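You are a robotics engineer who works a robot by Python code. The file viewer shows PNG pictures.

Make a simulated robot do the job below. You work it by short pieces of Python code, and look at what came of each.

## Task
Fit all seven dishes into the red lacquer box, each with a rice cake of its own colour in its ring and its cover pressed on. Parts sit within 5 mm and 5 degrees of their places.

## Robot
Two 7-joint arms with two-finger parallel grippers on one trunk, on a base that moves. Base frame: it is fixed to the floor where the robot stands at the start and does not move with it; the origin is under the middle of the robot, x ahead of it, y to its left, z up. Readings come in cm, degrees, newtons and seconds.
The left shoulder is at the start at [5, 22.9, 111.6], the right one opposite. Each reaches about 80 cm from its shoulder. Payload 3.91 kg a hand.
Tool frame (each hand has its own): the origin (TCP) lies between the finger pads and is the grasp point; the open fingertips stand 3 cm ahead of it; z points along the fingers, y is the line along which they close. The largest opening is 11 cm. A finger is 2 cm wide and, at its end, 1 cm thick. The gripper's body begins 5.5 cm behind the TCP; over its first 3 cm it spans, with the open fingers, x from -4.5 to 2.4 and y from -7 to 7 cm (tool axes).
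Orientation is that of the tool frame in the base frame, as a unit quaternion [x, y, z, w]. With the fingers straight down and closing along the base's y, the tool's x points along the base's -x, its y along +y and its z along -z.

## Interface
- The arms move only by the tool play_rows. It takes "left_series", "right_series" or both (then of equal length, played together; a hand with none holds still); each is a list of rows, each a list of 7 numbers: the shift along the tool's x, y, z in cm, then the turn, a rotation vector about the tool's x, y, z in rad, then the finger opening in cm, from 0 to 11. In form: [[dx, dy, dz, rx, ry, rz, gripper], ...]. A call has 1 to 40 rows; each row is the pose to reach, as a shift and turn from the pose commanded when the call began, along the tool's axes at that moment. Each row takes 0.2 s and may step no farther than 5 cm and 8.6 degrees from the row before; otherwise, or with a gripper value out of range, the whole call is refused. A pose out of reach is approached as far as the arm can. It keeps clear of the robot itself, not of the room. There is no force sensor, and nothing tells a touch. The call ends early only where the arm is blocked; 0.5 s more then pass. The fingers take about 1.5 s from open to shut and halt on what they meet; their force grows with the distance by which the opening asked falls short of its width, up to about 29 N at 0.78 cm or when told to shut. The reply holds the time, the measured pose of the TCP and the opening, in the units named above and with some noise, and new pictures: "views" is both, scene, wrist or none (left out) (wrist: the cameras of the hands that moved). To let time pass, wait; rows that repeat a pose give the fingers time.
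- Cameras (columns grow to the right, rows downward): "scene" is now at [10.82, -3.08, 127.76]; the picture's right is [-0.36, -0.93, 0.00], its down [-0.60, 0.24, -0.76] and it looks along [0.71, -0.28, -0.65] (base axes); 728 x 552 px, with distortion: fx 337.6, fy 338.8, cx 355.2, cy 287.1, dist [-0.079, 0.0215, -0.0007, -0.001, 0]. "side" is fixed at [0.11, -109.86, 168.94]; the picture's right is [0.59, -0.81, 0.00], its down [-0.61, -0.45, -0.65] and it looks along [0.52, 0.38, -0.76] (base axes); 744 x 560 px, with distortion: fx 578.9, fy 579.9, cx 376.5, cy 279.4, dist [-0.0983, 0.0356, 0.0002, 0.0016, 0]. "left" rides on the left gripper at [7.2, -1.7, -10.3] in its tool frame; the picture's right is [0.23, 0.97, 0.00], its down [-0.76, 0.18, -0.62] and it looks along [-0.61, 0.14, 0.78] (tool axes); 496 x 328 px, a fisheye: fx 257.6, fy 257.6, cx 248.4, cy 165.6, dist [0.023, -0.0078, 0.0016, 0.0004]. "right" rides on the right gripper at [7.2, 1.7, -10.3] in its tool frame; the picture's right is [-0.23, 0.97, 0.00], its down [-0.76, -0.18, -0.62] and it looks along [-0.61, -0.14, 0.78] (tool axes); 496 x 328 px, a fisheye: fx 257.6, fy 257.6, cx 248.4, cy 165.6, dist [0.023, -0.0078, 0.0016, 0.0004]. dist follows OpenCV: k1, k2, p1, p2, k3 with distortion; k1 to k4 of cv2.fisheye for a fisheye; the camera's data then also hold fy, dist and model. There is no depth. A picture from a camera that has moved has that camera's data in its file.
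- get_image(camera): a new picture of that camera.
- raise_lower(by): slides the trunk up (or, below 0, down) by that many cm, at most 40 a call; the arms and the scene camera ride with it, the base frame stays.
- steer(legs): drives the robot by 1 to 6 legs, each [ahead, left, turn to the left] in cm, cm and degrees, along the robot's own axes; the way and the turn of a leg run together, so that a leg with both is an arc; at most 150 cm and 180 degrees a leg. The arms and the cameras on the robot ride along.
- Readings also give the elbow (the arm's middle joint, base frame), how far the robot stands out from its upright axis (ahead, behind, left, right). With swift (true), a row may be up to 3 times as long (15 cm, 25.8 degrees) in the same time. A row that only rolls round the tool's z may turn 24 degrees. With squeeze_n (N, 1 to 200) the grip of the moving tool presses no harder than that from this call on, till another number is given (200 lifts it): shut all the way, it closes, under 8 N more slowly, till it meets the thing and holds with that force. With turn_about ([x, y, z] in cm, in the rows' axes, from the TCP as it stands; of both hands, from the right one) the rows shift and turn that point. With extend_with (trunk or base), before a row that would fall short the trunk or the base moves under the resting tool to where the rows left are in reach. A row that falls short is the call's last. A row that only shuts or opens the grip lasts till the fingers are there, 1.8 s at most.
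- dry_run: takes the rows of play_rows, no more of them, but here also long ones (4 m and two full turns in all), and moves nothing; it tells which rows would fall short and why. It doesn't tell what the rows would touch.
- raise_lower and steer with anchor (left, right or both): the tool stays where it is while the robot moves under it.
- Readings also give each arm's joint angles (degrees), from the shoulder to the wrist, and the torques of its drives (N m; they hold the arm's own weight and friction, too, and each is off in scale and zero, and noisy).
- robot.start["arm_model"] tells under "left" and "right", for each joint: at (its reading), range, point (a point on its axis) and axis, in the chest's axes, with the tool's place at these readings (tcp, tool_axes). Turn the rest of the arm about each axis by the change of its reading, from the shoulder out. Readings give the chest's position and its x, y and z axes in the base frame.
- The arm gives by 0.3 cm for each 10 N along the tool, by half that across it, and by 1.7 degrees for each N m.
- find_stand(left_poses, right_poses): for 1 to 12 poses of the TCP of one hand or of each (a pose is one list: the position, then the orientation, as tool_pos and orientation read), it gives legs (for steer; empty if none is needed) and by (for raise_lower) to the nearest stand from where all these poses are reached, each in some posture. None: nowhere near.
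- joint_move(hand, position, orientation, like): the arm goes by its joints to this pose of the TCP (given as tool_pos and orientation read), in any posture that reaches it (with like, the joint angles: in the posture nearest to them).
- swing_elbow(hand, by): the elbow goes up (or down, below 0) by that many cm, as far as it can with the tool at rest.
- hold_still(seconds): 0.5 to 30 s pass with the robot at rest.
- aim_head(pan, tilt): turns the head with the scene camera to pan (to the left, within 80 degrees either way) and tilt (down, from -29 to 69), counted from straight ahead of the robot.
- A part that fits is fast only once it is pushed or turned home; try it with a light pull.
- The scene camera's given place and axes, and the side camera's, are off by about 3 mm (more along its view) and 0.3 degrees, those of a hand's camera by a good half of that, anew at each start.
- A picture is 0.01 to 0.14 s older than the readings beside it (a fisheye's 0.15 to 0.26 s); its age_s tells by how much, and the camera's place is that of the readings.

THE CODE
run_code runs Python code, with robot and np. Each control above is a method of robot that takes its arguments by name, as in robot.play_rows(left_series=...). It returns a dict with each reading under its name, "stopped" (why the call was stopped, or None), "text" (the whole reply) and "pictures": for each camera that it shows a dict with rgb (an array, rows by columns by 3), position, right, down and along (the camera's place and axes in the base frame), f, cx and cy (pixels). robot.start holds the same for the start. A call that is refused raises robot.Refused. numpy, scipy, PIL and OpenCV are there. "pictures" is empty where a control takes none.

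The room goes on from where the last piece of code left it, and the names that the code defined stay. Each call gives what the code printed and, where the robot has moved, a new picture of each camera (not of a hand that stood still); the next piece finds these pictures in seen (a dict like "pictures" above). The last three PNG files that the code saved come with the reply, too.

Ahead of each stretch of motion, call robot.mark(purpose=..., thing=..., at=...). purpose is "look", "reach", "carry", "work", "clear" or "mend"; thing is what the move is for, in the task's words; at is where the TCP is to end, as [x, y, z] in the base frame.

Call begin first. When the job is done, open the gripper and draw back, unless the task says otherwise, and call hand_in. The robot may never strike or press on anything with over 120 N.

Request:
begin()

```text
The code runs in /workdir/runs/start0.
time: 0.0
left_tool_pos: [41.07, -6.85, 103.39]
left_orientation: [0.0, 1.0, 0.0, 0.0]
left_finger_gap: 11.0
left_joint angles: [101.2, 2.7, -83.5, 84.1, -79.5, 98.0, -97.2]
left_joint torques: [12.88, 1.03, 6.02, -1.08, -0.01, 0.1, -0.03]
left_elbow: [35.24, 22.42, 117.96]
right_tool_pos: [28.86, -38.48, 106.79]
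right_orientation: [-0.001, 1.0, -0.001, 0.001]
right_finger_gap: 11.02
right_joint angles: [43.7, 91.4, -13.6, 124.9, -70.8, 113.7, -141.7]
right_joint torques: [4.56, 6.66, 4.06, -1.76, 0.08, -0.03, 0.09]
right_elbow: [6.39, -53.83, 113.08]
trunk travel left (down, up): [-33.6, 16.7]
robot x, y, heading: [-0.18, -0.18, -0.2]
stands out: [45.6, 29.5, 29.5, 60.1]
chest position: [0.02, 0.04, 111.66]
chest axes: [[1.0, 0.0, 0.0], [0.0, 1.0, 0.0], [0.0, 0.0, 1.0]]
head pan, tilt: [-21.3, 40.5]
at 0 s; pictures: scene, right, left, side
```

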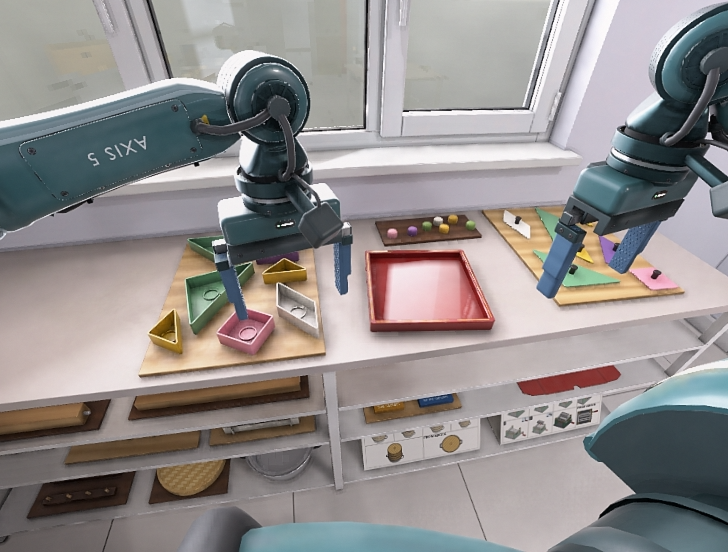

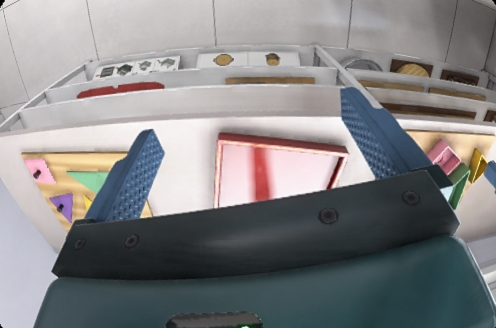

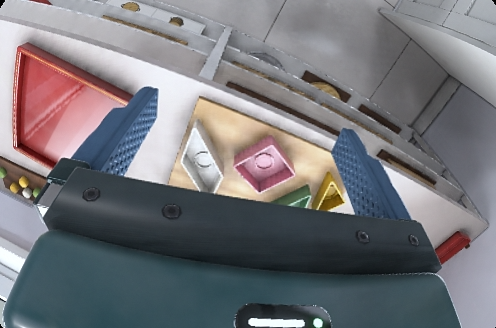

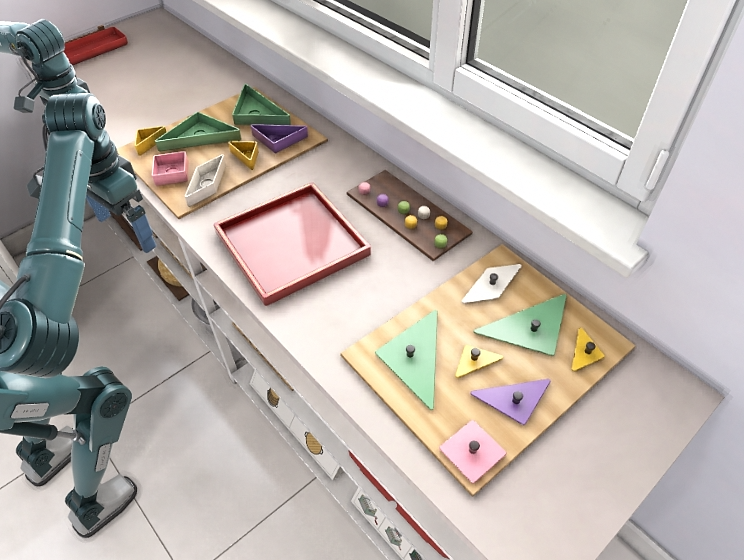

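```python
import cv2, json
from PIL import Image
s=robot.start
print(s.keys())
for k,v in s['pictures'].items():
    print(k,{a:(b if a!='rgb' else b.shape) for a,b in v.items()})
print(json.dumps(s['arm_model'],default=str))
def up(img,box,sc,name):
    x0,y0,x1,y1=box
    c=img[y0:y1,x0:x1]
    c=cv2.resize(c,None,fx=sc,fy=sc,interpolation=cv2.INTER_CUBIC)
    Image.fromarray(c).save(name)
up(s['pictures']['side']['rgb'],(100,70,400,320),4,'a.png')
up(s['pictures']['side']['rgb'],(330,160,650,510),3,'b.png')
up(s['pictures']['scene']['rgb'],(120,190,700,400),2.5,'c.png')
```

```text
dict_keys(['stopped', 'text', 'time', 'left_tool_pos', 'left_orientation', 'left_finger_gap', 'left_joint angles', 'left_joint torques', 'left_elbow', 'right_tool_pos', 'right_orientation', 'right_finger_gap', 'right_joint angles', 'right_joint torques', 'right_elbow', 'trunk travel left (down, up)', 'robot x, y, heading', 'stands out', 'chest position', 'chest axes', 'head pan, tilt', 'pictures', 'arm_model'])
scene {'position': array([ 10.82,  -3.08, 127.76]), 'right': array([-0.3632, -0.9317,  0.    ]), 'down': array([-0.6046,  0.2357, -0.7609]), 'along': array([ 0.7089, -0.2763, -0.6489]), 'f': 337.6, 'cx': 355.2, 'cy': 287.1, 'fy': 338.8, 'dist': array([-0.079 ,  0.0215, -0.0007, -0.001 ,  0.    ]), 'model': 'radial', 'age_s': 0.041, 'rgb': (552, 728, 3)}
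right {'position': array([ 21.47, -36.8 , 117.21]), 'right': array([2.278e-01, 9.737e-01, 7.000e-04]), 'down': array([ 0.7619, -0.1787,  0.6225]), 'along': array([ 0.6062, -0.1413, -0.7826]), 'f': 257.6, 'cx': 248.4, 'cy': 165.6, 'fy': 257.6, 'dist': array([ 0.023 , -0.0078,  0.0016,  0.0004]), 'model': 'fisheye', 'age_s': 0.222, 'rgb': (328, 496, 3)}
left {'position': array([ 33.92,  -8.53, 113.68]), 'right': array([-2.258e-01,  9.742e-01,  3.000e-04]), 'down': array([0.7624, 0.1765, 0.6225]), 'along': array([ 0.6064,  0.1408, -0.7826]), 'f': 257.6, 'cx': 248.4, 'cy': 165.6, 'fy': 257.6, 'dist': array([ 0.023 , -0.0078,  0.0016,  0.0004]), 'model': 'fisheye', 'age_s': 0.171, 'rgb': (328, 496, 3)}
side {'position': array([ 1.1000e-01, -1.0986e+02,  1.6894e+02]), 'right': array([ 0.592 , -0.8059,  0.    ]), 'down': array([-0.6124, -0.4498, -0.6501]), 'along': array([ 0.5239,  0.3848, -0.7599]), 'f': 578.9, 'cx': 376.5, 'cy': 279.4, 'fy': 579.9, 'dist': array([-0.0983,  0.0356,  0.0002,  0.0016,  0.    ]), 'model': 'radial', 'age_s': 0.031, 'rgb': (560, 744, 3)}
{"left": {"at": [101.19, 2.68, -83.49, 84.12, -79.5, 98.02, -97.2], "range": [[-66.0, 170.0], [-23.0, 147.0], [-147.0, 147.0], [2.0, 144.0], [-164.0, 164.0], [-115.0, 115.0], [-172.0, 172.0]], "point": [[5.0, 16.46, 0.0], [5.0, 22.9, 0.0], [14.11, 23.34, 1.8], [35.42, 22.37, 6.25], [38.56, 13.23, 7.95], [41.09, -6.81, 10.79], [41.09, -6.81, 5.29]], "axis": [[0.0, -1.0, 0.0], [-0.194, 0.0, 0.981], [-0.9799, -0.0468, -0.1938], [0.198, -0.1132, -0.9737], [-0.124, 0.9824, -0.1394], [0.9921, 0.1252, 0.0], [0.0, 0.0, 1.0]], "slides": [false, false, false, false, false, false, false], "tcp": [41.09, -6.81, -8.21], "tool_axes": [[-1.0, 0.0001, 0.0], [0.0001, 1.0, 0.0], [0.0, 0.0, -1.0]]}, "right": {"at": [43.69, 91.36, -13.56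, 124.92, -70.78, 113.68, -141.69], "range": [[-66.0, 170.0], [-23.0, 147.0], [-147.0, 147.0], [2.0, 144.0], [-164.0, 164.0], [-115.0, 115.0], [-172.0, 172.0]], "point": [[5.0, -16.46, 0.0], [5.0, -22.9, 0.0], [4.85, -32.2, 0.16], [6.22, -53.9, 1.54], [14.08, -50.1, 6.0], [28.74, -38.52, 14.19], [28.74, -38.52, 8.69]], "axis": [[0.0, -1.0, 0.0], [-0.7231, 0.0, -0.6907], [-0.0164, -0.9997, 0.0172], [-0.5017, 0.0231, 0.8648], [0.7186, 0.5676, 0.4017], [-0.6199, 0.7847, 0.0001], [-0.0001, 0.0001, -1.0]], "slides": [false, false, false, false, false, false, false], "tcp": [28.74, -38.52, -4.81], "tool_axes": [[-1.0, 0.0001, 0.0001], [0.0001, 1.0, 0.0001], [-0.0001, 0.0001, -1.0]]}}
at 0 s; pictures: a.png, b.png, c.png
```

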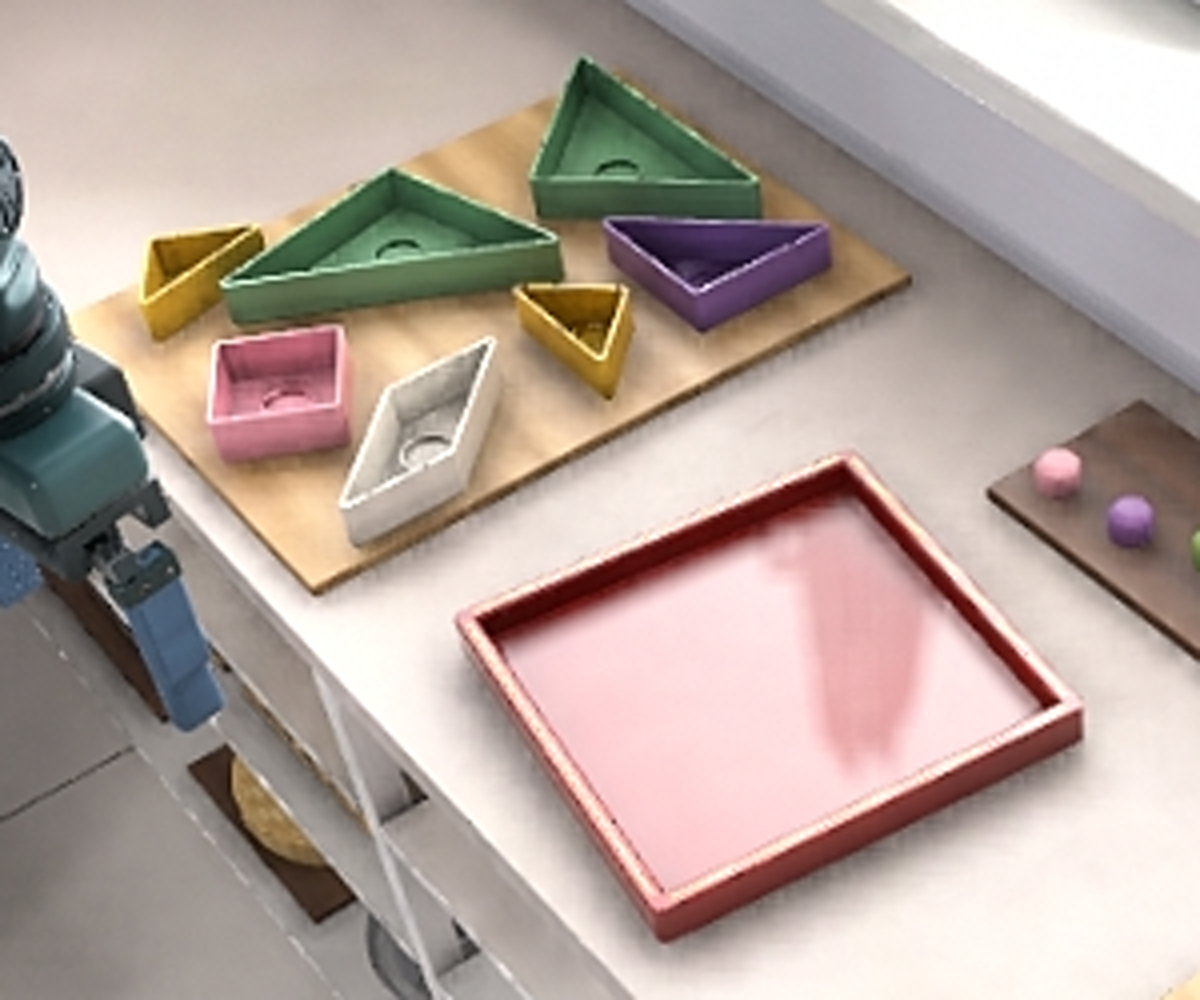

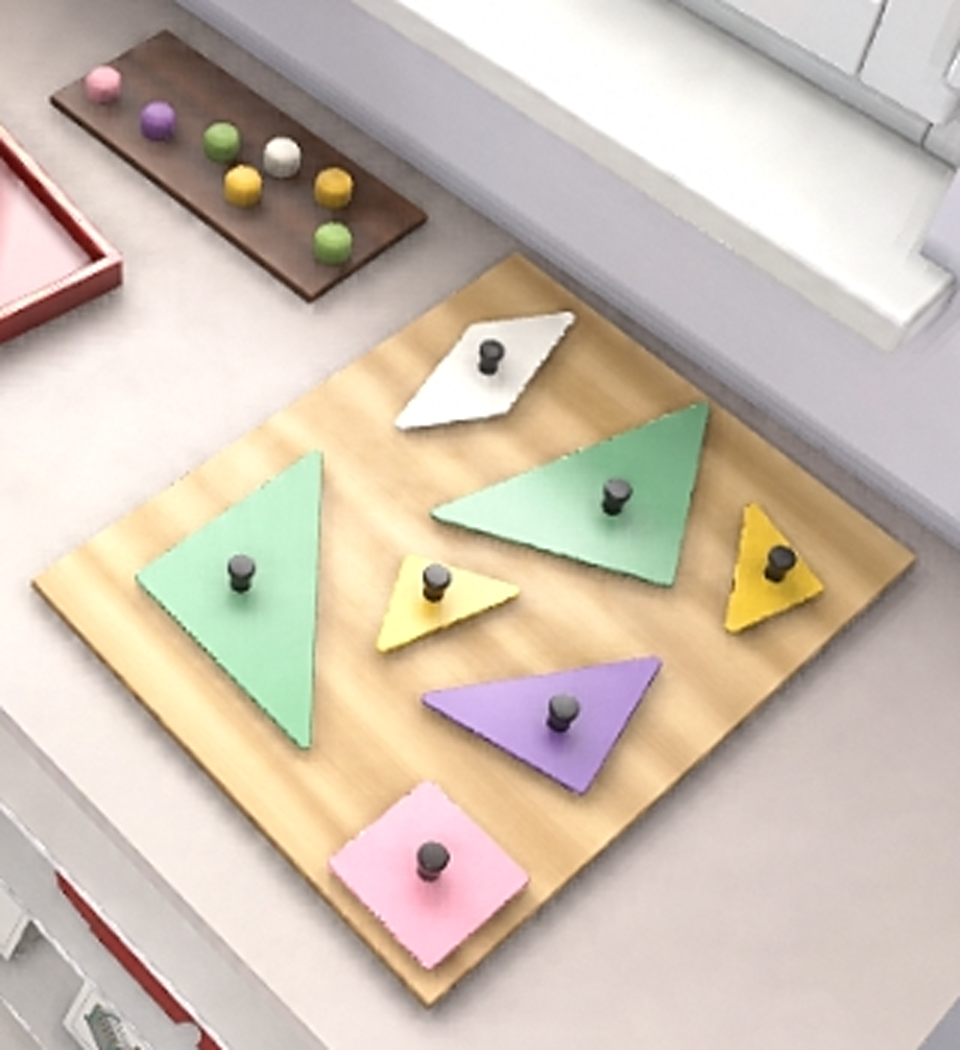

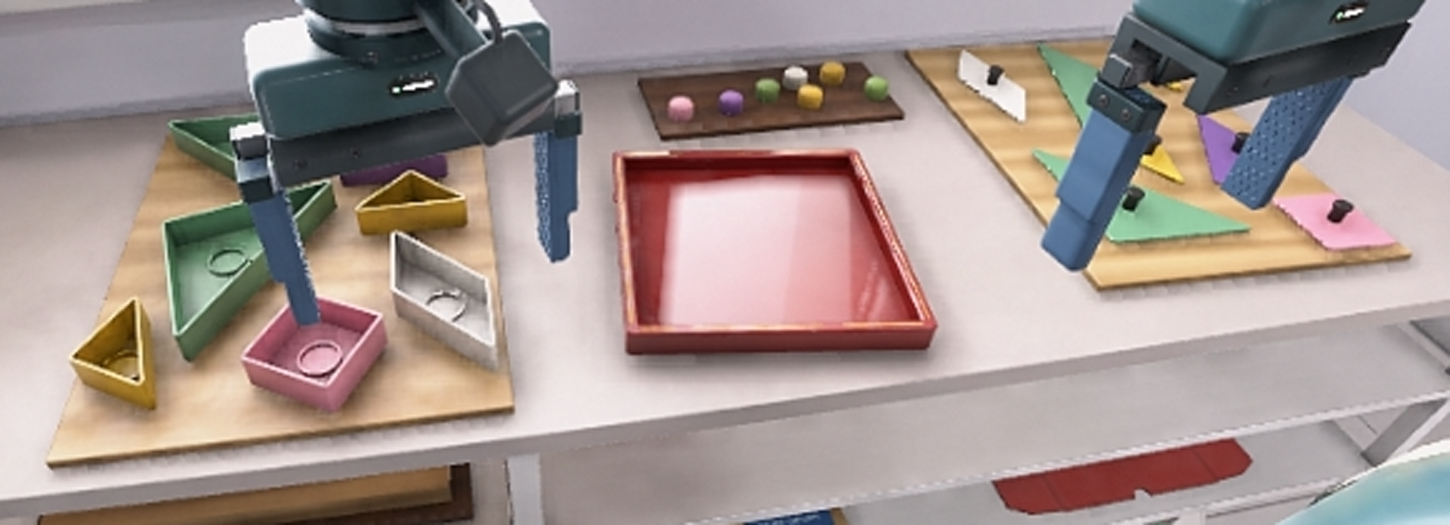

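```python
P0=s['pictures']
up(P0['scene']['rgb'],(340,360,640,480),5,'a.png')
up(P0['right']['rgb'],(60,30,330,130),5,'b.png')
up(P0['left']['rgb'],(150,80,380,230),5,'c.png')
```

```text
at 0 s; pictures: a.png, b.png, c.png
```

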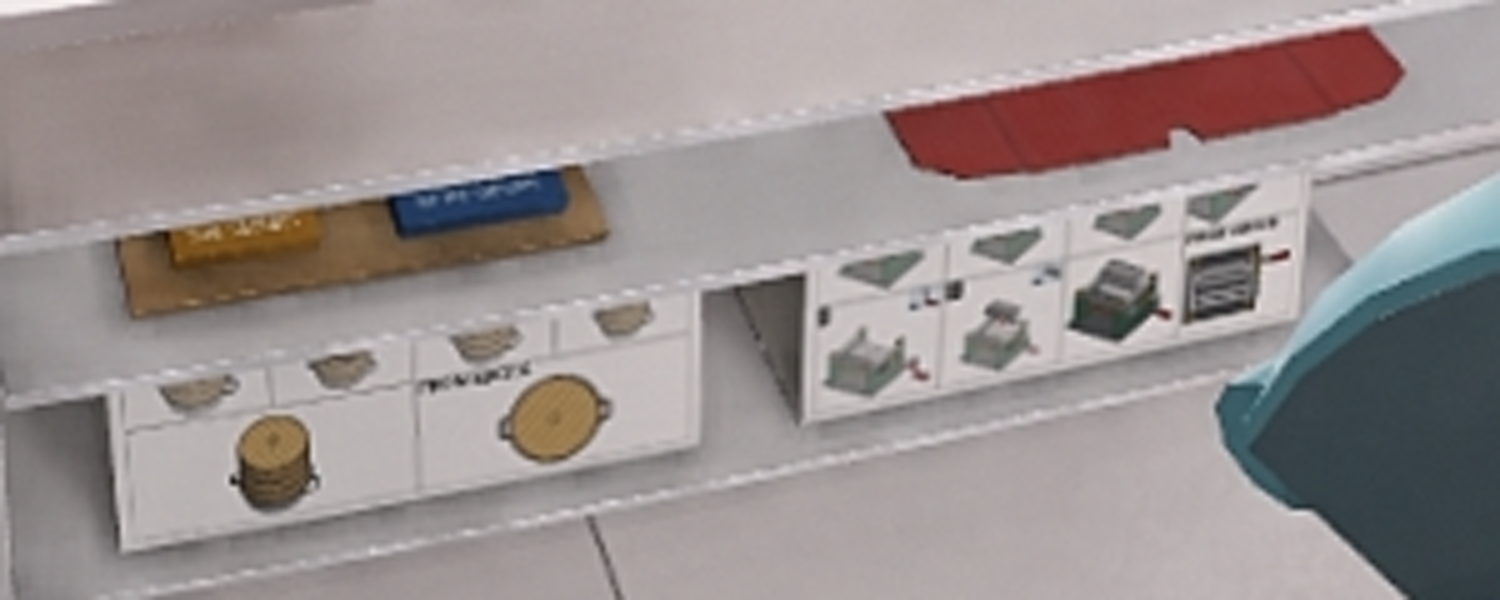

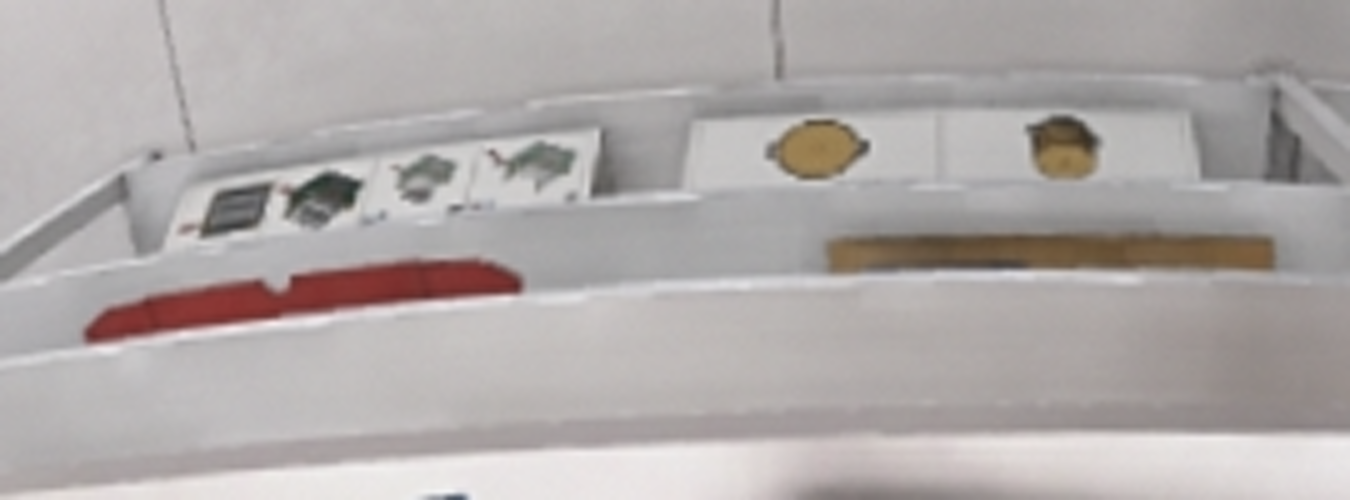

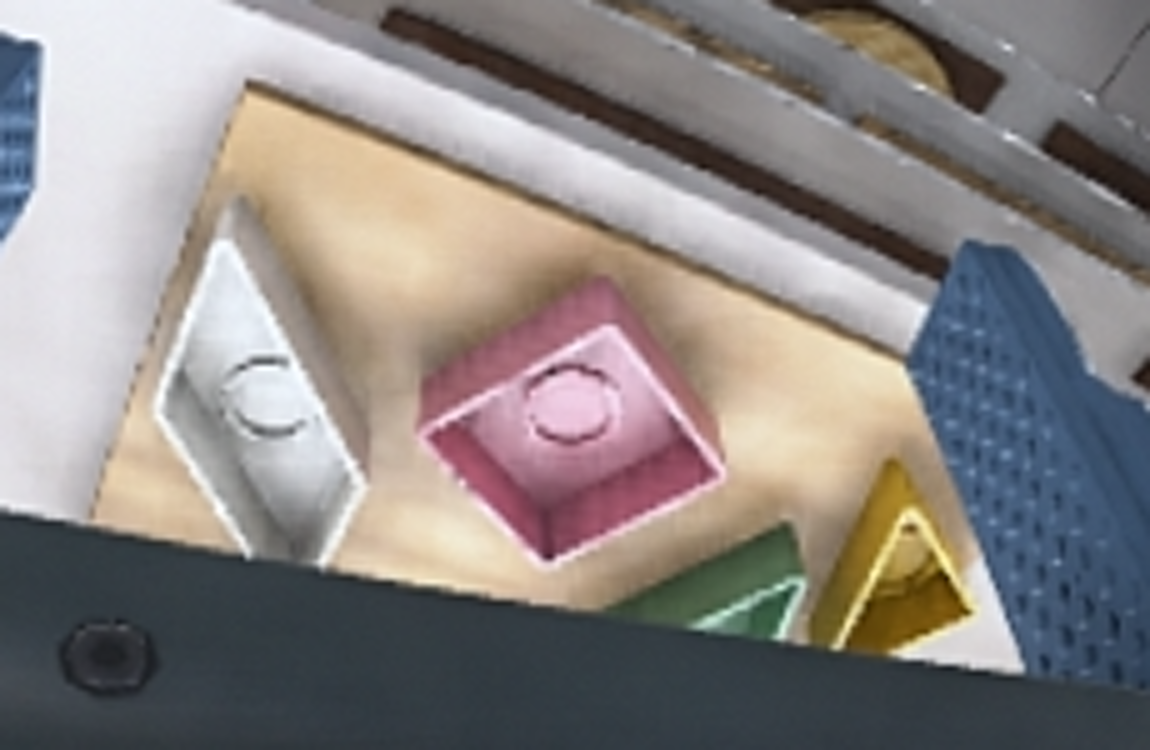

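```python
from scipy.spatial.transform import Rotation as Rot
from scipy.optimize import least_squares, minimize
def camR(c): 
    M=np.array([c['right'],c['down'],c['along']],float)
    u,_,vt=np.linalg.svd(M); return u@vt
def Kmat(c): return np.array([[c['f'],0,c['cx']],[0,c.get('fy',c['f']),c['cy']],[0,0,1.]])
def proj(c,P):
    P=np.asarray(P,float).reshape(-1,3)
    q=(P-c['position'])@camR(c).T
    x=q[:,0]/q[:,2]; y=q[:,1]/q[:,2]
    d=c['dist']
    if c['model']=='fisheye':
        rr=np.hypot(q[:,0],q[:,1])+1e-12
        th=np.arctan2(rr,q[:,2]); td=th*(1+d[0]*th**2+d[1]*th**4+d[2]*th**6+d[3]*th**8)
        xd=td*q[:,0]/rr; yd=td*q[:,1]/rr
    else:
        r2=x*x+y*y; k=1+d[0]*r2+d[1]*r2**2+d[4]*r2**3
        xd=x*k+2*d[2]*x*y+d[3]*(r2+2*x*x); yd=y*k+d[2]*(r2+2*y*y)+2*d[3]*x*y
    return np.stack([c['f']*xd+c['cx'],c.get('fy',c['f'])*yd+c['cy']],1)
def rays(c,uv):
    uv=np.asarray(uv,float).reshape(-1,2)
    if c['model']=='fisheye':
        xd=(uv[:,0]-c['cx'])/c['f']; yd=(uv[:,1]-c['cy'])/c['fy']; td=np.hypot(xd,yd)+1e-12; th=td.copy(); d=c['dist']
        for _ in range(10): th=td/(1+d[0]*th**2+d[1]*th**4+d[2]*th**6+d[3]*th**8)
        v=np.stack([np.sin(th)*xd/td,np.sin(th)*yd/td,np.cos(th)],1)
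    else:
        n=cv2.undistortPointsIter(uv.reshape(-1,1,2),Kmat(c),np.array(c['dist'],float),None,None,(3,50,1e-9)).reshape(-1,2)
        v=np.c_[n,np.ones(len(n))]; v/=np.linalg.norm(v,axis=1)[:,None]
    return v@camR(c)
def onz(c,uv,z):
    r=rays(c,uv); t=(z-c['position'][2])/r[:,2]
    return c['position']+r*t[:,None]
def tri(obs):
    A=np.zeros((3,3));b=np.zeros(3);L=[]
    for c,uv in obs:
        r=rays(c,uv)[0];M=np.eye(3)-np.outer(r,r);A+=M;b+=M@c['position'];L.append((M,c['position']))
    p=np.linalg.solve(A,b)
    return p,[round(float(np.linalg.norm(M@(p-o))),2) for M,o in L]
np.set_printoptions(precision=2,suppress=True,linewidth=160)
def A_(x,y): return (100+(x+.5)/4-.5,70+(y+.5)/4-.5)
def B_(x,y): return (330+(x+.5)/3-.5,160+(y+.5)/3-.5)
def C_(x,y): return (120+(x+.5)/2.5-.5,190+(y+.5)/2.5-.5)
sd,sc=P0['side'],P0['scene']
for n,a,b in [('box NL',A_(458,618),C_(626,332)),('box NR',A_(660,910),C_(936,328)),('box FR',A_(1083,705),C_(857,150)),('box FL',A_(850,452),C_(613,152)),
 ('box NR bot',A_(662,940),C_(929,349)),('board NR',A_(317,590),C_(513,407)),('cakeboard NL',B_(52,100),C_(661,137)),('cakeboard NR',B_(311,296),C_(903,117)),
 ('lid board NL',B_(33,582),C_(1098,287)),('lid board NR',B_(430,1003),C_(1411,254)),('pink cake',B_(103,84),C_(681,108)),('green cake',B_(332,243),C_(876,88)),
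 ('pink knob',B_(432,855),C_(1342,205)),('white knob',B_(491,349),C_(995,70)),('white dish a',A_(342,506),C_(494,345)),('white dish b',A_(494,340),C_(392,233)),('pink dish',A_(211,419),C_(334,391))]:
    print(n,*tri([(sd,a),(sc,b)]))
```

```text
box NL [ 54.7  -23.45  77.1 ] [0.08, 0.08]
box NR [ 45.72 -47.9   77.16] [0.28, 0.28]
box FR [ 69.94 -56.84  77.44] [0.19, 0.19]
box FL [ 78.99 -32.38  77.25] [0.05, 0.05]
box NR bot [ 45.5  -47.77  74.82] [0.27, 0.27]
board NR [ 52.47 -12.8   74.97] [0.2, 0.2]
cakeboard NL [ 82.98 -39.97  74.93] [0.09, 0.09]
cakeboard NR [ 76.87 -68.9   74.97] [0.3, 0.3]
lid board NL [ 45.56 -67.82  74.86] [0.12, 0.12]
lid board NR [  36.77 -102.42   75.07] [0.16, 0.16]
pink cake [ 85.3  -43.47  76.72] [0.16, 0.16]
green cake [ 81.26 -67.87  76.53] [0.11, 0.11]
pink knob [ 43.09 -98.43  77.81] [0.12, 0.12]
white knob [ 77.8  -82.93  77.98] [0.15, 0.15]
white dish a [ 55.92 -12.53  78.87] [0.28, 0.28]
white dish b [72.81 -7.77 78.5 ] [0.17, 0.17]
pink dish [56.12  0.1  78.94] [0.61, 0.61]
at 0 s; pictures: none, as the robot has not moved
```

```python
def grab(cam,n=6):
    L=[robot.get_image(camera=cam)['pictures'][cam] for _ in range(n)]
    c=dict(L[-1]); c['rgb']=np.mean([l['rgb'].astype(np.float32) for l in L],0)
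    for k in ['position','right','down','along']: c[k]=np.mean([l[k] for l in L],0)
    c['spread']=np.std([l['position'] for l in L],0)
    return c
r=robot.get_image(camera='side'); print(r['text']); print(r.keys())
V0={k:grab(k) for k in ['side','scene','left','right']}
for k in V0: print(k,V0[k]['position'],V0[k]['spread'],V0[k]['along'])
def ortho(c,x0,x1,y0,y1,z,ppc=20,grid=5):
    # picture: up = +x, left = +y
    xs=x1-(np.arange(int((x1-x0)*ppc))+.5)/ppc; ys=y1-(np.arange(int((y1-y0)*ppc))+.5)/ppc
    Y,X=np.meshgrid(ys,xs)
    uv=proj(c,np.c_[X.ravel(),Y.ravel(),np.full(X.size,z)]).reshape(*X.shape,2).astype(np.float32)
    im=np.clip(cv2.remap(c['rgb'].astype(np.float32),uv[...,0],uv[...,1],cv2.INTER_CUBIC),0,255).astype(np.uint8)
    if grid:
        for x in np.arange(np.ceil(x0/grid)*grid,x1,grid):
            r_=int((x1-x)*ppc); cv2.line(im,(0,r_),(12,r_),(0,0,255),1); cv2.putText(im,'%g'%x,(14,r_+4),0,.4,(0,0,255),1)
            for y in np.arange(np.ceil(y0/grid)*grid,y1,grid):
                cv2.circle(im,(int((y1-y)*ppc),r_),1,(0,0,255),-1)
        for y in np.arange(np.ceil(y0/grid)*grid,y1,grid):
            c_=int((y1-y)*ppc); cv2.line(im,(c_,0),(c_,12),(0,0,255),1); cv2.putText(im,'%g'%y,(c_-10,24),0,.4,(0,0,255),1)
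    return im
def save(im,n): Image.fromarray(np.clip(im,0,255).astype(np.uint8)).save(n)
save(ortho(V0['side'],50,105,-20,30,78.7),'a.png')
save(ortho(V0['side'],32,92,-118,-62,75.6,18),'b.png')
save(ortho(V0['side'],42,97,-75,-20,77.2),'c.png')
```

```text
taken
dict_keys(['stopped', 'text', 'taken', 'pictures'])
side [   0.11 -109.86  168.94] [0. 0. 0.] [ 0.52  0.38 -0.76]
scene [ 10.82  -3.08 127.76] [0. 0. 0.] [ 0.71 -0.28 -0.65]
left [ 33.92  -8.53 113.68] [0. 0. 0.] [ 0.61  0.14 -0.78]
right [ 21.47 -36.8  117.21] [0. 0. 0.] [ 0.61 -0.14 -0.78]
at 0 s; pictures: a.png, b.png, c.png
```

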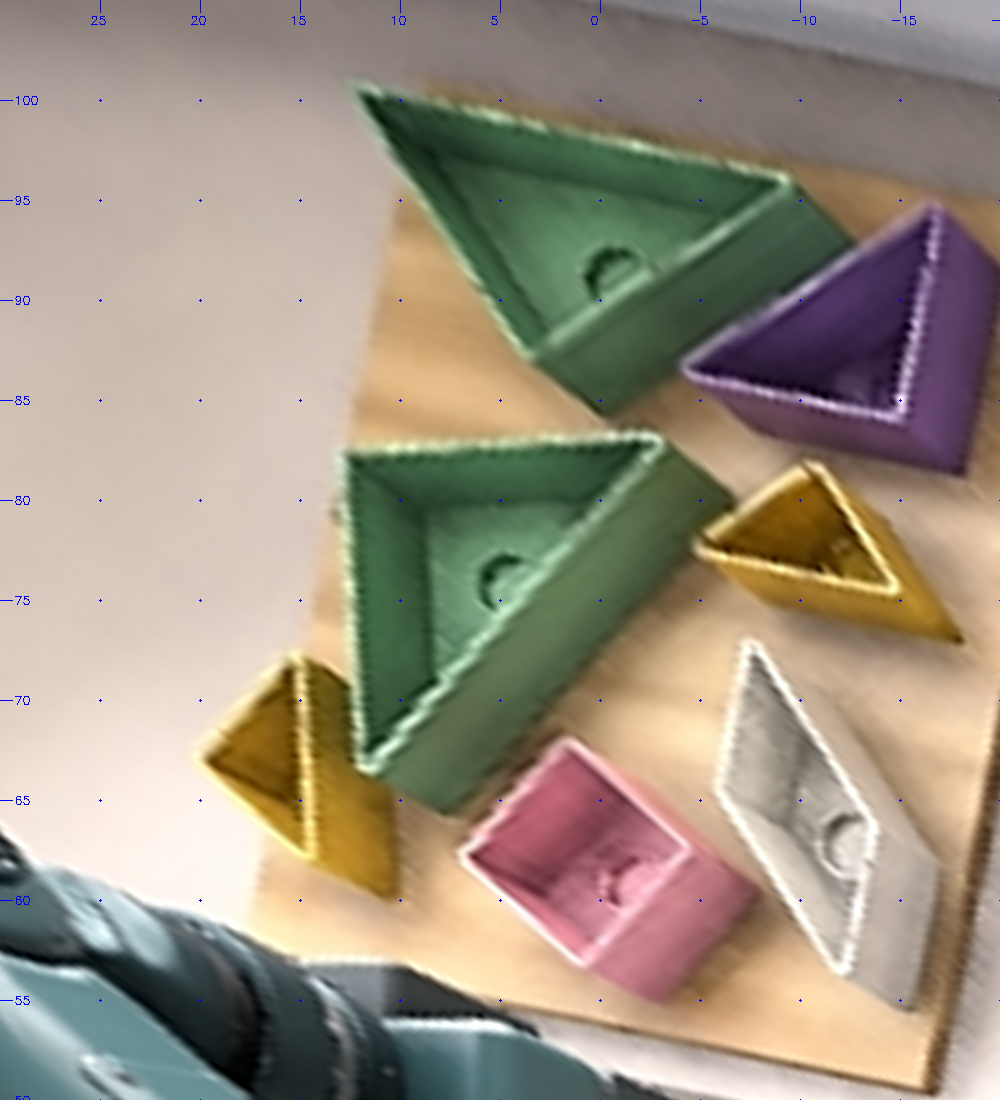

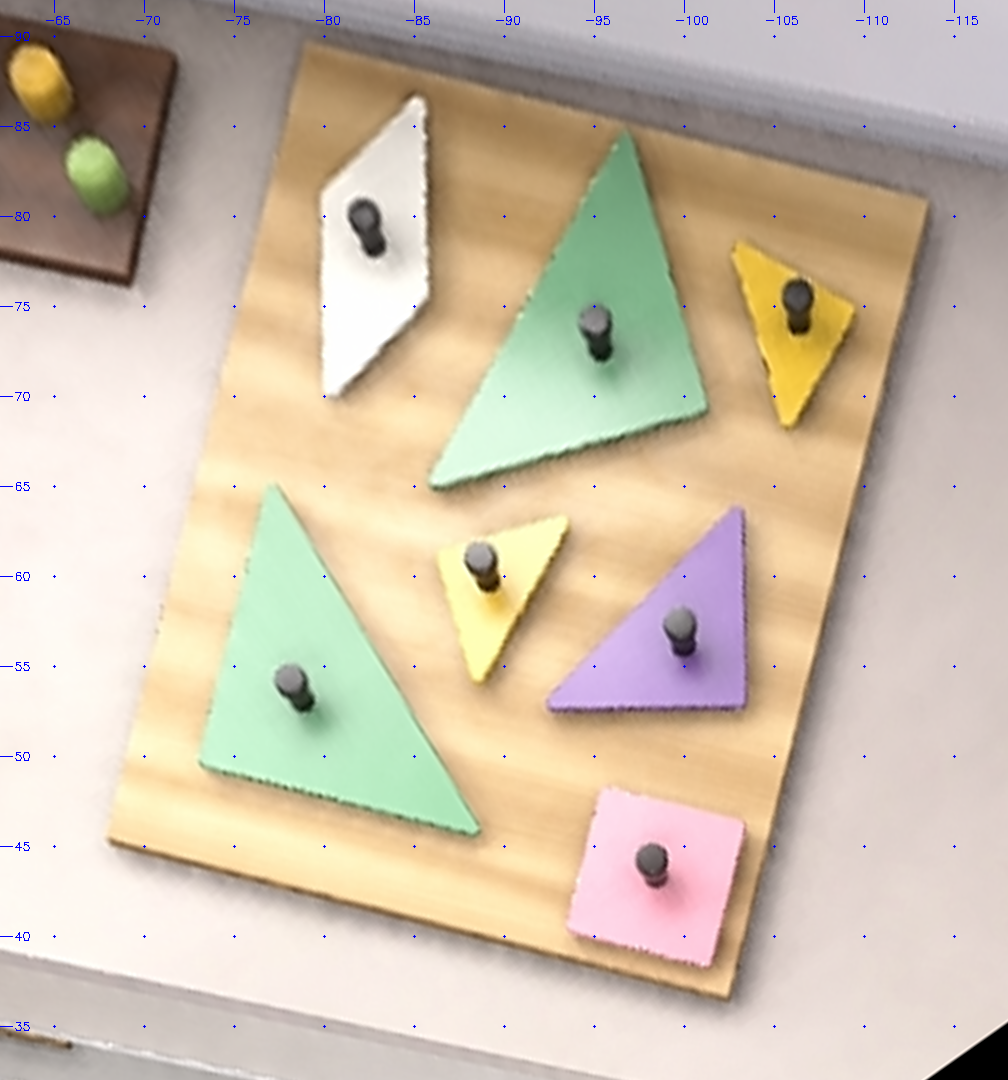

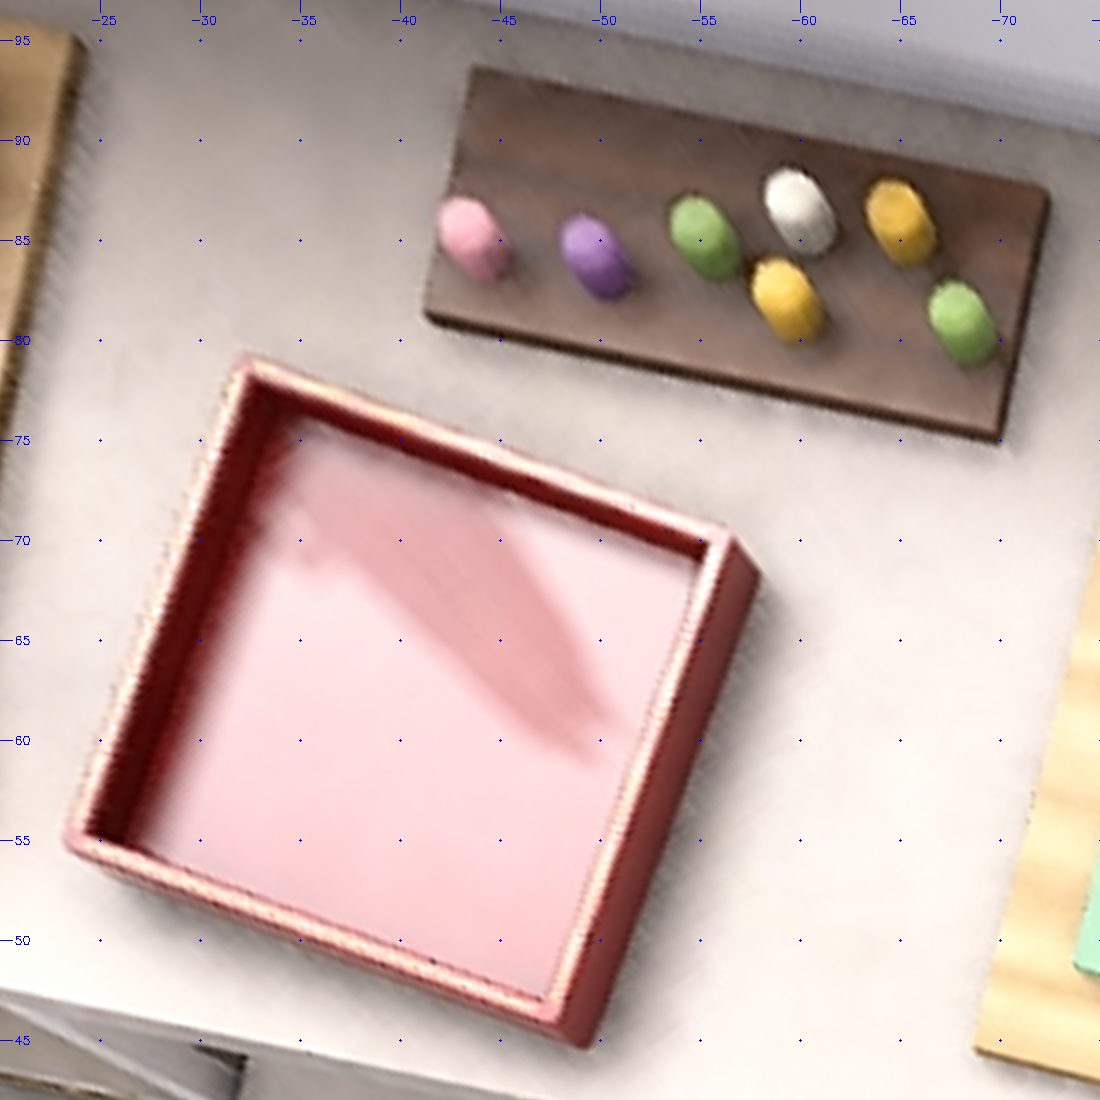

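```python
print('edge',onz(V0['scene'],[C_(0,500),C_(700,416),C_(1400,305)],74.5))
def qdown(yaw,tilt=0):
    # yaw=0: tool x -> base -x, tool y -> +y ; tilt about tool y
    return (Rot.from_euler('z',yaw,degrees=True)*Rot.from_quat([0,1,0,0])*Rot.from_euler('y',tilt,degrees=True))
def pose(p,yaw,tilt=0): return [float(x) for x in p]+[float(x) for x in qdown(yaw,tilt).as_quat()]
def fs(**k):
    try:
        r=robot.find_stand(**k); return r['text']
    except robot.Refused as e: return 'REF '+str(e)
print(fs(left_poses=[pose([92,-3,80],0)]))
print(fs(left_poses=[pose([92,-3,80],0),pose([62,-40,80],0)]))
print(fs(left_poses=[pose([92,-3,80],0),pose([62,-40,80],0),pose([60,15,80],0),pose([52,-48,80],0),pose([68,-52,80],0)]))
print(fs(right_poses=[pose([87,-60,79],0),pose([62,-40,80],0),pose([85,-43,79],0),pose([81,-68,79],0)]))
print(fs(right_poses=[pose([74,-106,79],0),pose([62,-40,80],0),pose([78,-83,79],0),pose([43,-98,79],0)]))
print(fs(left_poses=[pose([100,0,80],0)],right_poses=[pose([90,-45,80],0)]))
```

```text
edge [[ 57.63  25.34  74.5 ]
 [ 46.36 -26.35  74.5 ]
 [ 32.56 -94.31  74.5 ]]
legs: [[22.5, 7.5, 0.0], [0.0, 0.0, -60.0]]
by: -10.0
legs: [[22.5, 7.5, 0.0], [0.0, 0.0, -90.0]]
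by: 0.0
legs: [[15.0, -22.5, 0.0], [0.0, 0.0, -60.0]]
by: -10.0
legs: [[7.5, -45.0, 0.0], [0.0, 0.0, 60.0]]
by: -10.0
legs: [[0.0, -75.0, 0.0], [0.0, 0.0, 60.0]]
by: -10.0
legs: None
by: None
at 0 s; pictures: scene, side
```

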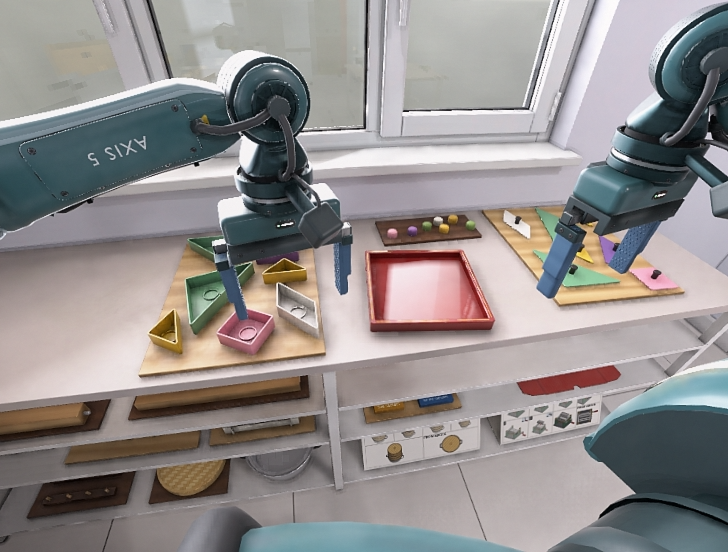

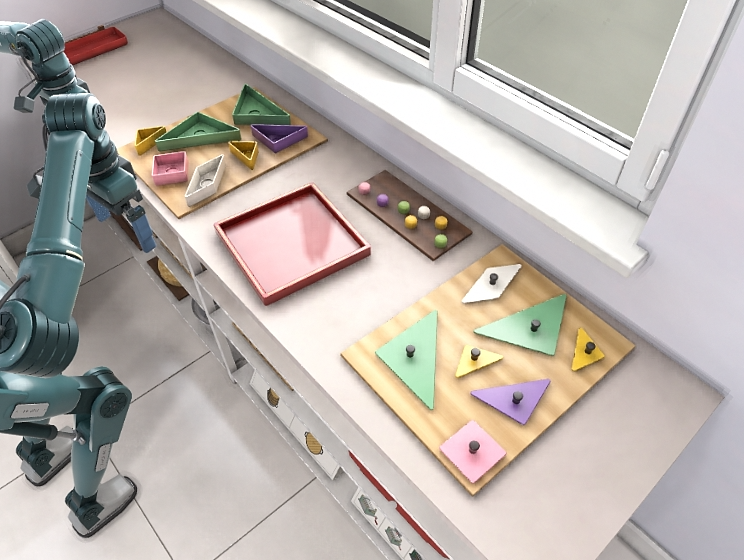

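```python
up(V0['side']['rgb'].astype(np.uint8),(500,170,744,420),4,'a.png')
up(V0['scene']['rgb'].astype(np.uint8),(440,110,728,300),4,'b.png')
```

```text
at 0 s; pictures: a.png, b.png
```

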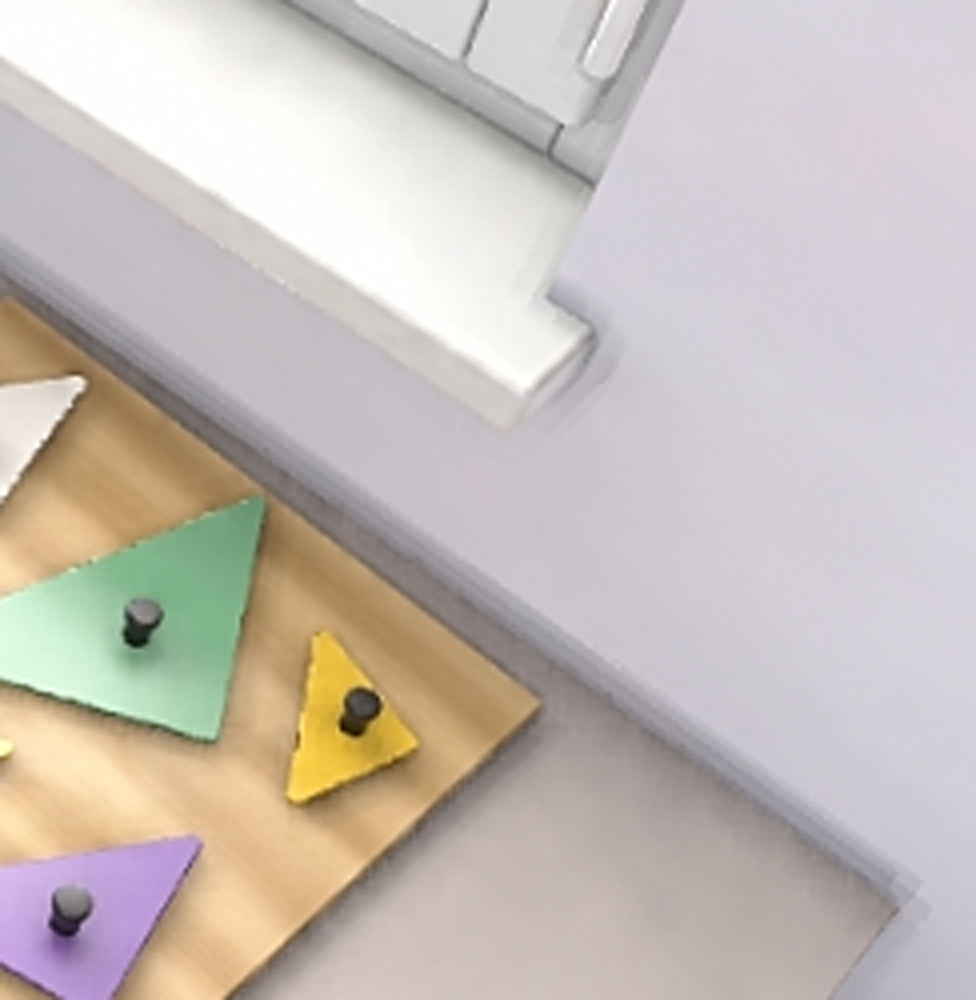

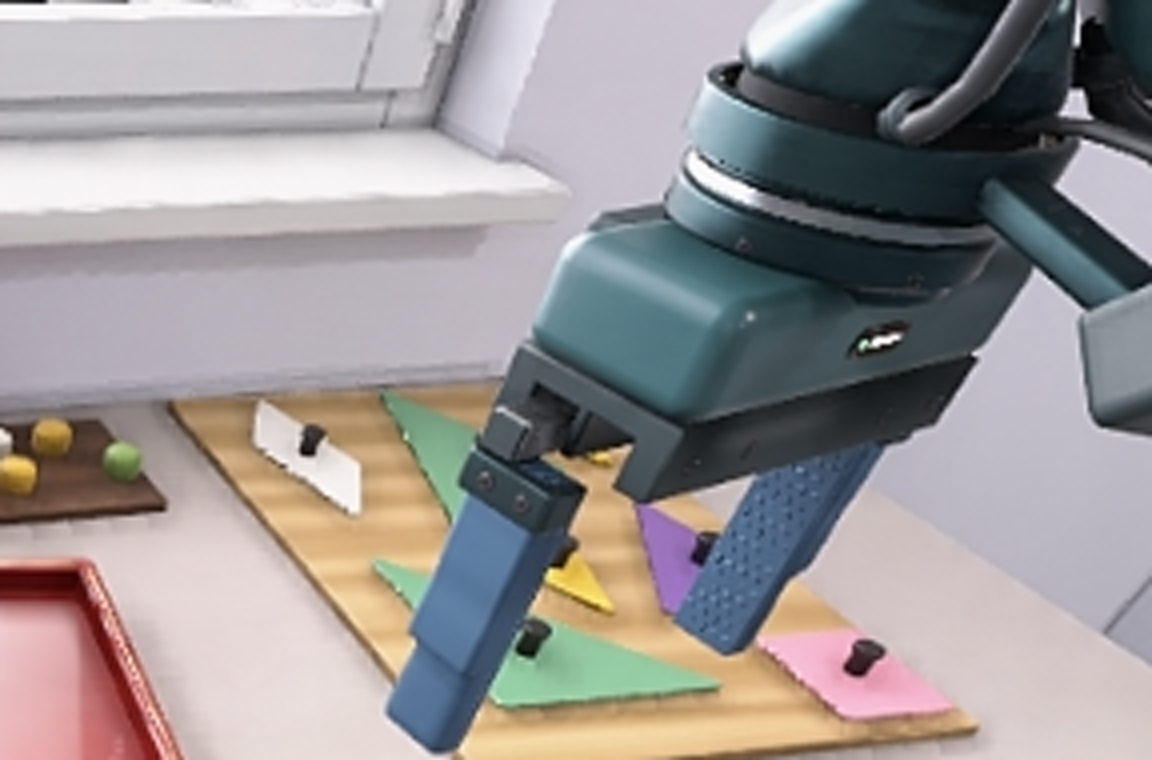

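```python
def Z(x0,y0,sc): return lambda x,y:(x0+(x+.5)/sc-.5,y0+(y+.5)/sc-.5)
a_=Z(500,170,4); b_=Z(440,110,4)
TH=np.radians(-11.83); nU=np.array([np.cos(TH),np.sin(TH),0]); nV=np.array([-np.sin(TH),np.cos(TH),0])
for n,a,b in [('sill top',a_(525,397),b_(570,188)),('sill bot',a_(505,430),b_(563,218)),('sill/wall',a_(545,295),b_(500,157))]:
    p,e=tri([(sd,a),(sc,b)]); print(n,p,e,'u,v',p@nU,p@nV)
p=onz(sd,[a_(898,905)],74.5)[0]; print(p,p@nU,p@nV)
for n,p in dict(G1=[91.5,-3,0],white_cake=[87,-59.3,0],yel_cake=[86.4,-64.3,0],ycover=[73.8,-106.3,0],wcover=[78,-83,0],gcover=[72.3,-95.3,0]).items(): print(n,np.dot(p,nU),np.dot(p,nV))
AM=s['arm_model']
def fk(side,q,full=False):
    m=AM[side]; R=np.eye(3); t=np.zeros(3); pts=[];axs=[]
    for i in range(7):
        ax=np.array(m['axis'][i]); ax=ax/np.linalg.norm(ax); p=np.array(m['point'][i])
        pts.append(R@p+t); axs.append(R@ax)
        Ri=Rot.from_rotvec(ax*np.radians(q[i]-m['at'][i])).as_matrix()
        t=R@(p-Ri@p)+t; R=R@Ri
    P=R@np.array(m['tcp'])+t; O=R@np.array(m['tool_axes']).T
    return (P,O,np.array(pts),np.array(axs)) if full else (P,O)
def ik(side,P,O,q0,margin=4,it=60):
    rg=np.array(AM[side]['range']); lo=rg[:,0]+margin; hi=rg[:,1]-margin
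    q=np.clip(np.array(q0,float),lo,hi)
    for _ in range(it):
        p,o,pts,axs=fk(side,q,True)
        e=np.r_[P-p,20*Rot.from_matrix(O@o.T).as_rotvec()]
        if np.linalg.norm(e)<0.02: break
        J=np.r_[np.cross(axs,p-pts).T,20*axs.T]
        for k in range(2):
            dq=np.degrees(J.T@np.linalg.solve(J@J.T+0.5*np.eye(6),e))
            bad=((q<=lo+1e-6)&(dq<0))|((q>=hi-1e-6)&(dq>0))
            if not bad.any(): break
            J=J.copy(); J[:,bad]=0
        m_=np.abs(dq).max()
        if m_>15: dq*=15/m_
        q=np.clip(q+dq,lo,hi)
    return q,np.linalg.norm(e)
for e4 in [2,10,20,30,40,60]:
    q=list(AM['left']['at']); q[3]=e4
    _,_,pts,_=fk('left',q,True); print(e4,np.linalg.norm(pts[5]-pts[1]))
```

```text
sill top [  81.03 -106.5    93.22] [0.03, 0.03] u,v 101.14061677271796 -87.628942614612
sill bot [  80.63 -106.4    91.1 ] [0.15, 0.15] u,v 100.73259577763287 -87.60550369546986
sill/wall [  86.98 -105.08   93.87] [0.06, 0.06] u,v 106.67058762241481 -85.01480004258028
[  80.74 -131.89   74.5 ] 106.06877274121545 -112.53703262616503
G1 90.17158220700054 15.822002473964645
white_cake 97.3091431840545 -40.2047342086125
yel_cake 97.74692986339622 -45.22154024666011
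ycover 94.02491100375035 -88.91257566135863
wcover 93.3590043717253 -65.24642750925274
gcover 90.30167659961559 -78.45372650995257
2 61.05971768924337
10 61.11599903064996
20 60.76785438512348
30 59.957354009691414
40 58.6906714396063
60 54.8307577310216
at 0 s; pictures: none, as the robot has not moved
```

```python
def R2(a): a=np.radians(a); return np.array([[np.cos(a),-np.sin(a)],[np.sin(a),np.cos(a)]])
def Rz(a): return Rot.from_euler('z',a,degrees=True).as_matrix()
def Ocam(c,tilt=0): return qdown(c-180,tilt).as_matrix()   # c: azimuth of the tool's x (camera side)
def to_chest(P,O,base,cz=111.66):
    Rb=Rz(base[2]); return Rb.T@(np.array(P,float)-[base[0],base[1],cz]),Rb.T@O
BC=np.array([62.3,-40.15]); BY=-20.2
def bx(a,b): return BC+R2(BY)@(np.array([a,b])*6.)
plan=[('G1',(90,-.9),-56,bx(.67,-.67),-65),('G2',(82.7,7.6),94,bx(-.67,.67),-65),('Y1',(79.8,-12),33,bx(-1.35,.65),25),('Q',(59.6,-1.9),-42,bx(-1.5,-.5),-65),
('Y2',(67.2,14.7),3.5,bx(0,-1),-20),('P',(61.4,-13.4),-10,bx(-.3,-1.7),-65),('M',(84.8,-11.6),-102,bx(-2,-1.35),-110)]
for base in [(15.6,-20.6,-55),(16.5,-16,-55)]:
    print(base); q=np.array(AM['left']['at'])
    for n,p,c,t,c2 in plan:
        for pp,cc in [(p,c),(t,c2)]:
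            P,O=to_chest([pp[0],pp[1],79.8],Ocam(cc),base)
            q0=[60,40,-50,70,-60,80,0]
            q,e=ik('left',P,O,q0); _,_,pts,_=fk('left',q,True)
            print(n,np.round(q),round(e,2),'elbow z',round(pts[3][2]+111.66,1))
```

```text
(15.6, -20.6, -55)
G1 [ 32.  92. -65.  58. -70.  64. -39.] 0.01 elbow z 111.3
G1 [  64.   48.  -77.   92. -107.   84.   32.] 0.0 elbow z 102.5
G2 [-15. 112. -64.  74. -15.  38.  81.] 0.02 elbow z 121.2
G2 [  54.   65.  -73.  118. -111.   82.   42.] 0.0 elbow z 103.4
Y1 [ 27.  99. -60.  94. -84.  57.  84.] 0.0 elbow z 114.8
Y1 [  51.   65.  -72.  125. -114.   84.  139.] 0.0 elbow z 102.6
Q [  23.  125.  -91.  134. -111.   24.   35.] 0.0 elbow z 126.5
Q [  59.   51.  -79.  118. -113.   87.   56.] 0.0 elbow z 101.2
Y2 [  35.  126. -110.  101.  -44.   26.   -3.] 0.0 elbow z 125.0
Y2 [  64.   46.  -78.   98. -109.   85.   85.] 0.01 elbow z 102.0
P [  27.  109.  -72.  134. -109.   47.   81.] 0.0 elbow z 119.6
P [  66.   39.  -81.   94. -109.   85.   45.] 0.0 elbow z 101.8
M [ 36.  92. -62.  80. -84.  64. -60.] 0.02 elbow z 111.5
M [  61.   41.  -82.  115. -114.   89.   18.] 0.0 elbow z 100.0
(16.5, -16, -55)
G1 [ 35.  90. -62.  64. -77.  65. -30.] 0.0 elbow z 110.9
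G1 [  68.   40.  -79.   83. -106.   84.   32.] 0.0 elbow z 102.5
G2 [-17. 115. -58.  82. -22.  34.  91.] 0.0 elbow z 122.5
G2 [  59.   56.  -76.  111. -110.   85.   44.] 0.01 elbow z 102.4
Y1 [ 35.  93. -61.  96. -90.  64.  92.] 0.0 elbow z 112.0
Y1 [  55.   56.  -74.  118. -113.   87.  141.] 0.0 elbow z 101.2
Q [  24.  121.  -85.  138. -117.   33.   47.] 0.0 elbow z 124.6
Q [  63.   43.  -81.  110. -112.   87.   56.] 0.0 elbow z 101.0
Y2 [  27.  126. -103.  110.  -52.   21.   11.] 0.0 elbow z 126.3
Y2 [  67.   38.  -80.   89. -108.   85.   85.] 0.02 elbow z 102.0
P [  32.  100.  -69.  134. -111.   58.   87.] 0.0 elbow z 115.1
P [  69.   31.  -83.   84. -107.   85.   43.] 0.0 elbow z 102.1
M [ 40.  87. -61.  82. -89.  69. -53.] 0.0 elbow z 109.7
M [  65.   33.  -83.  105. -112.   89.   17.] 0.01 elbow z 100.2
at 0 s; pictures: none, as the robot has not moved
```

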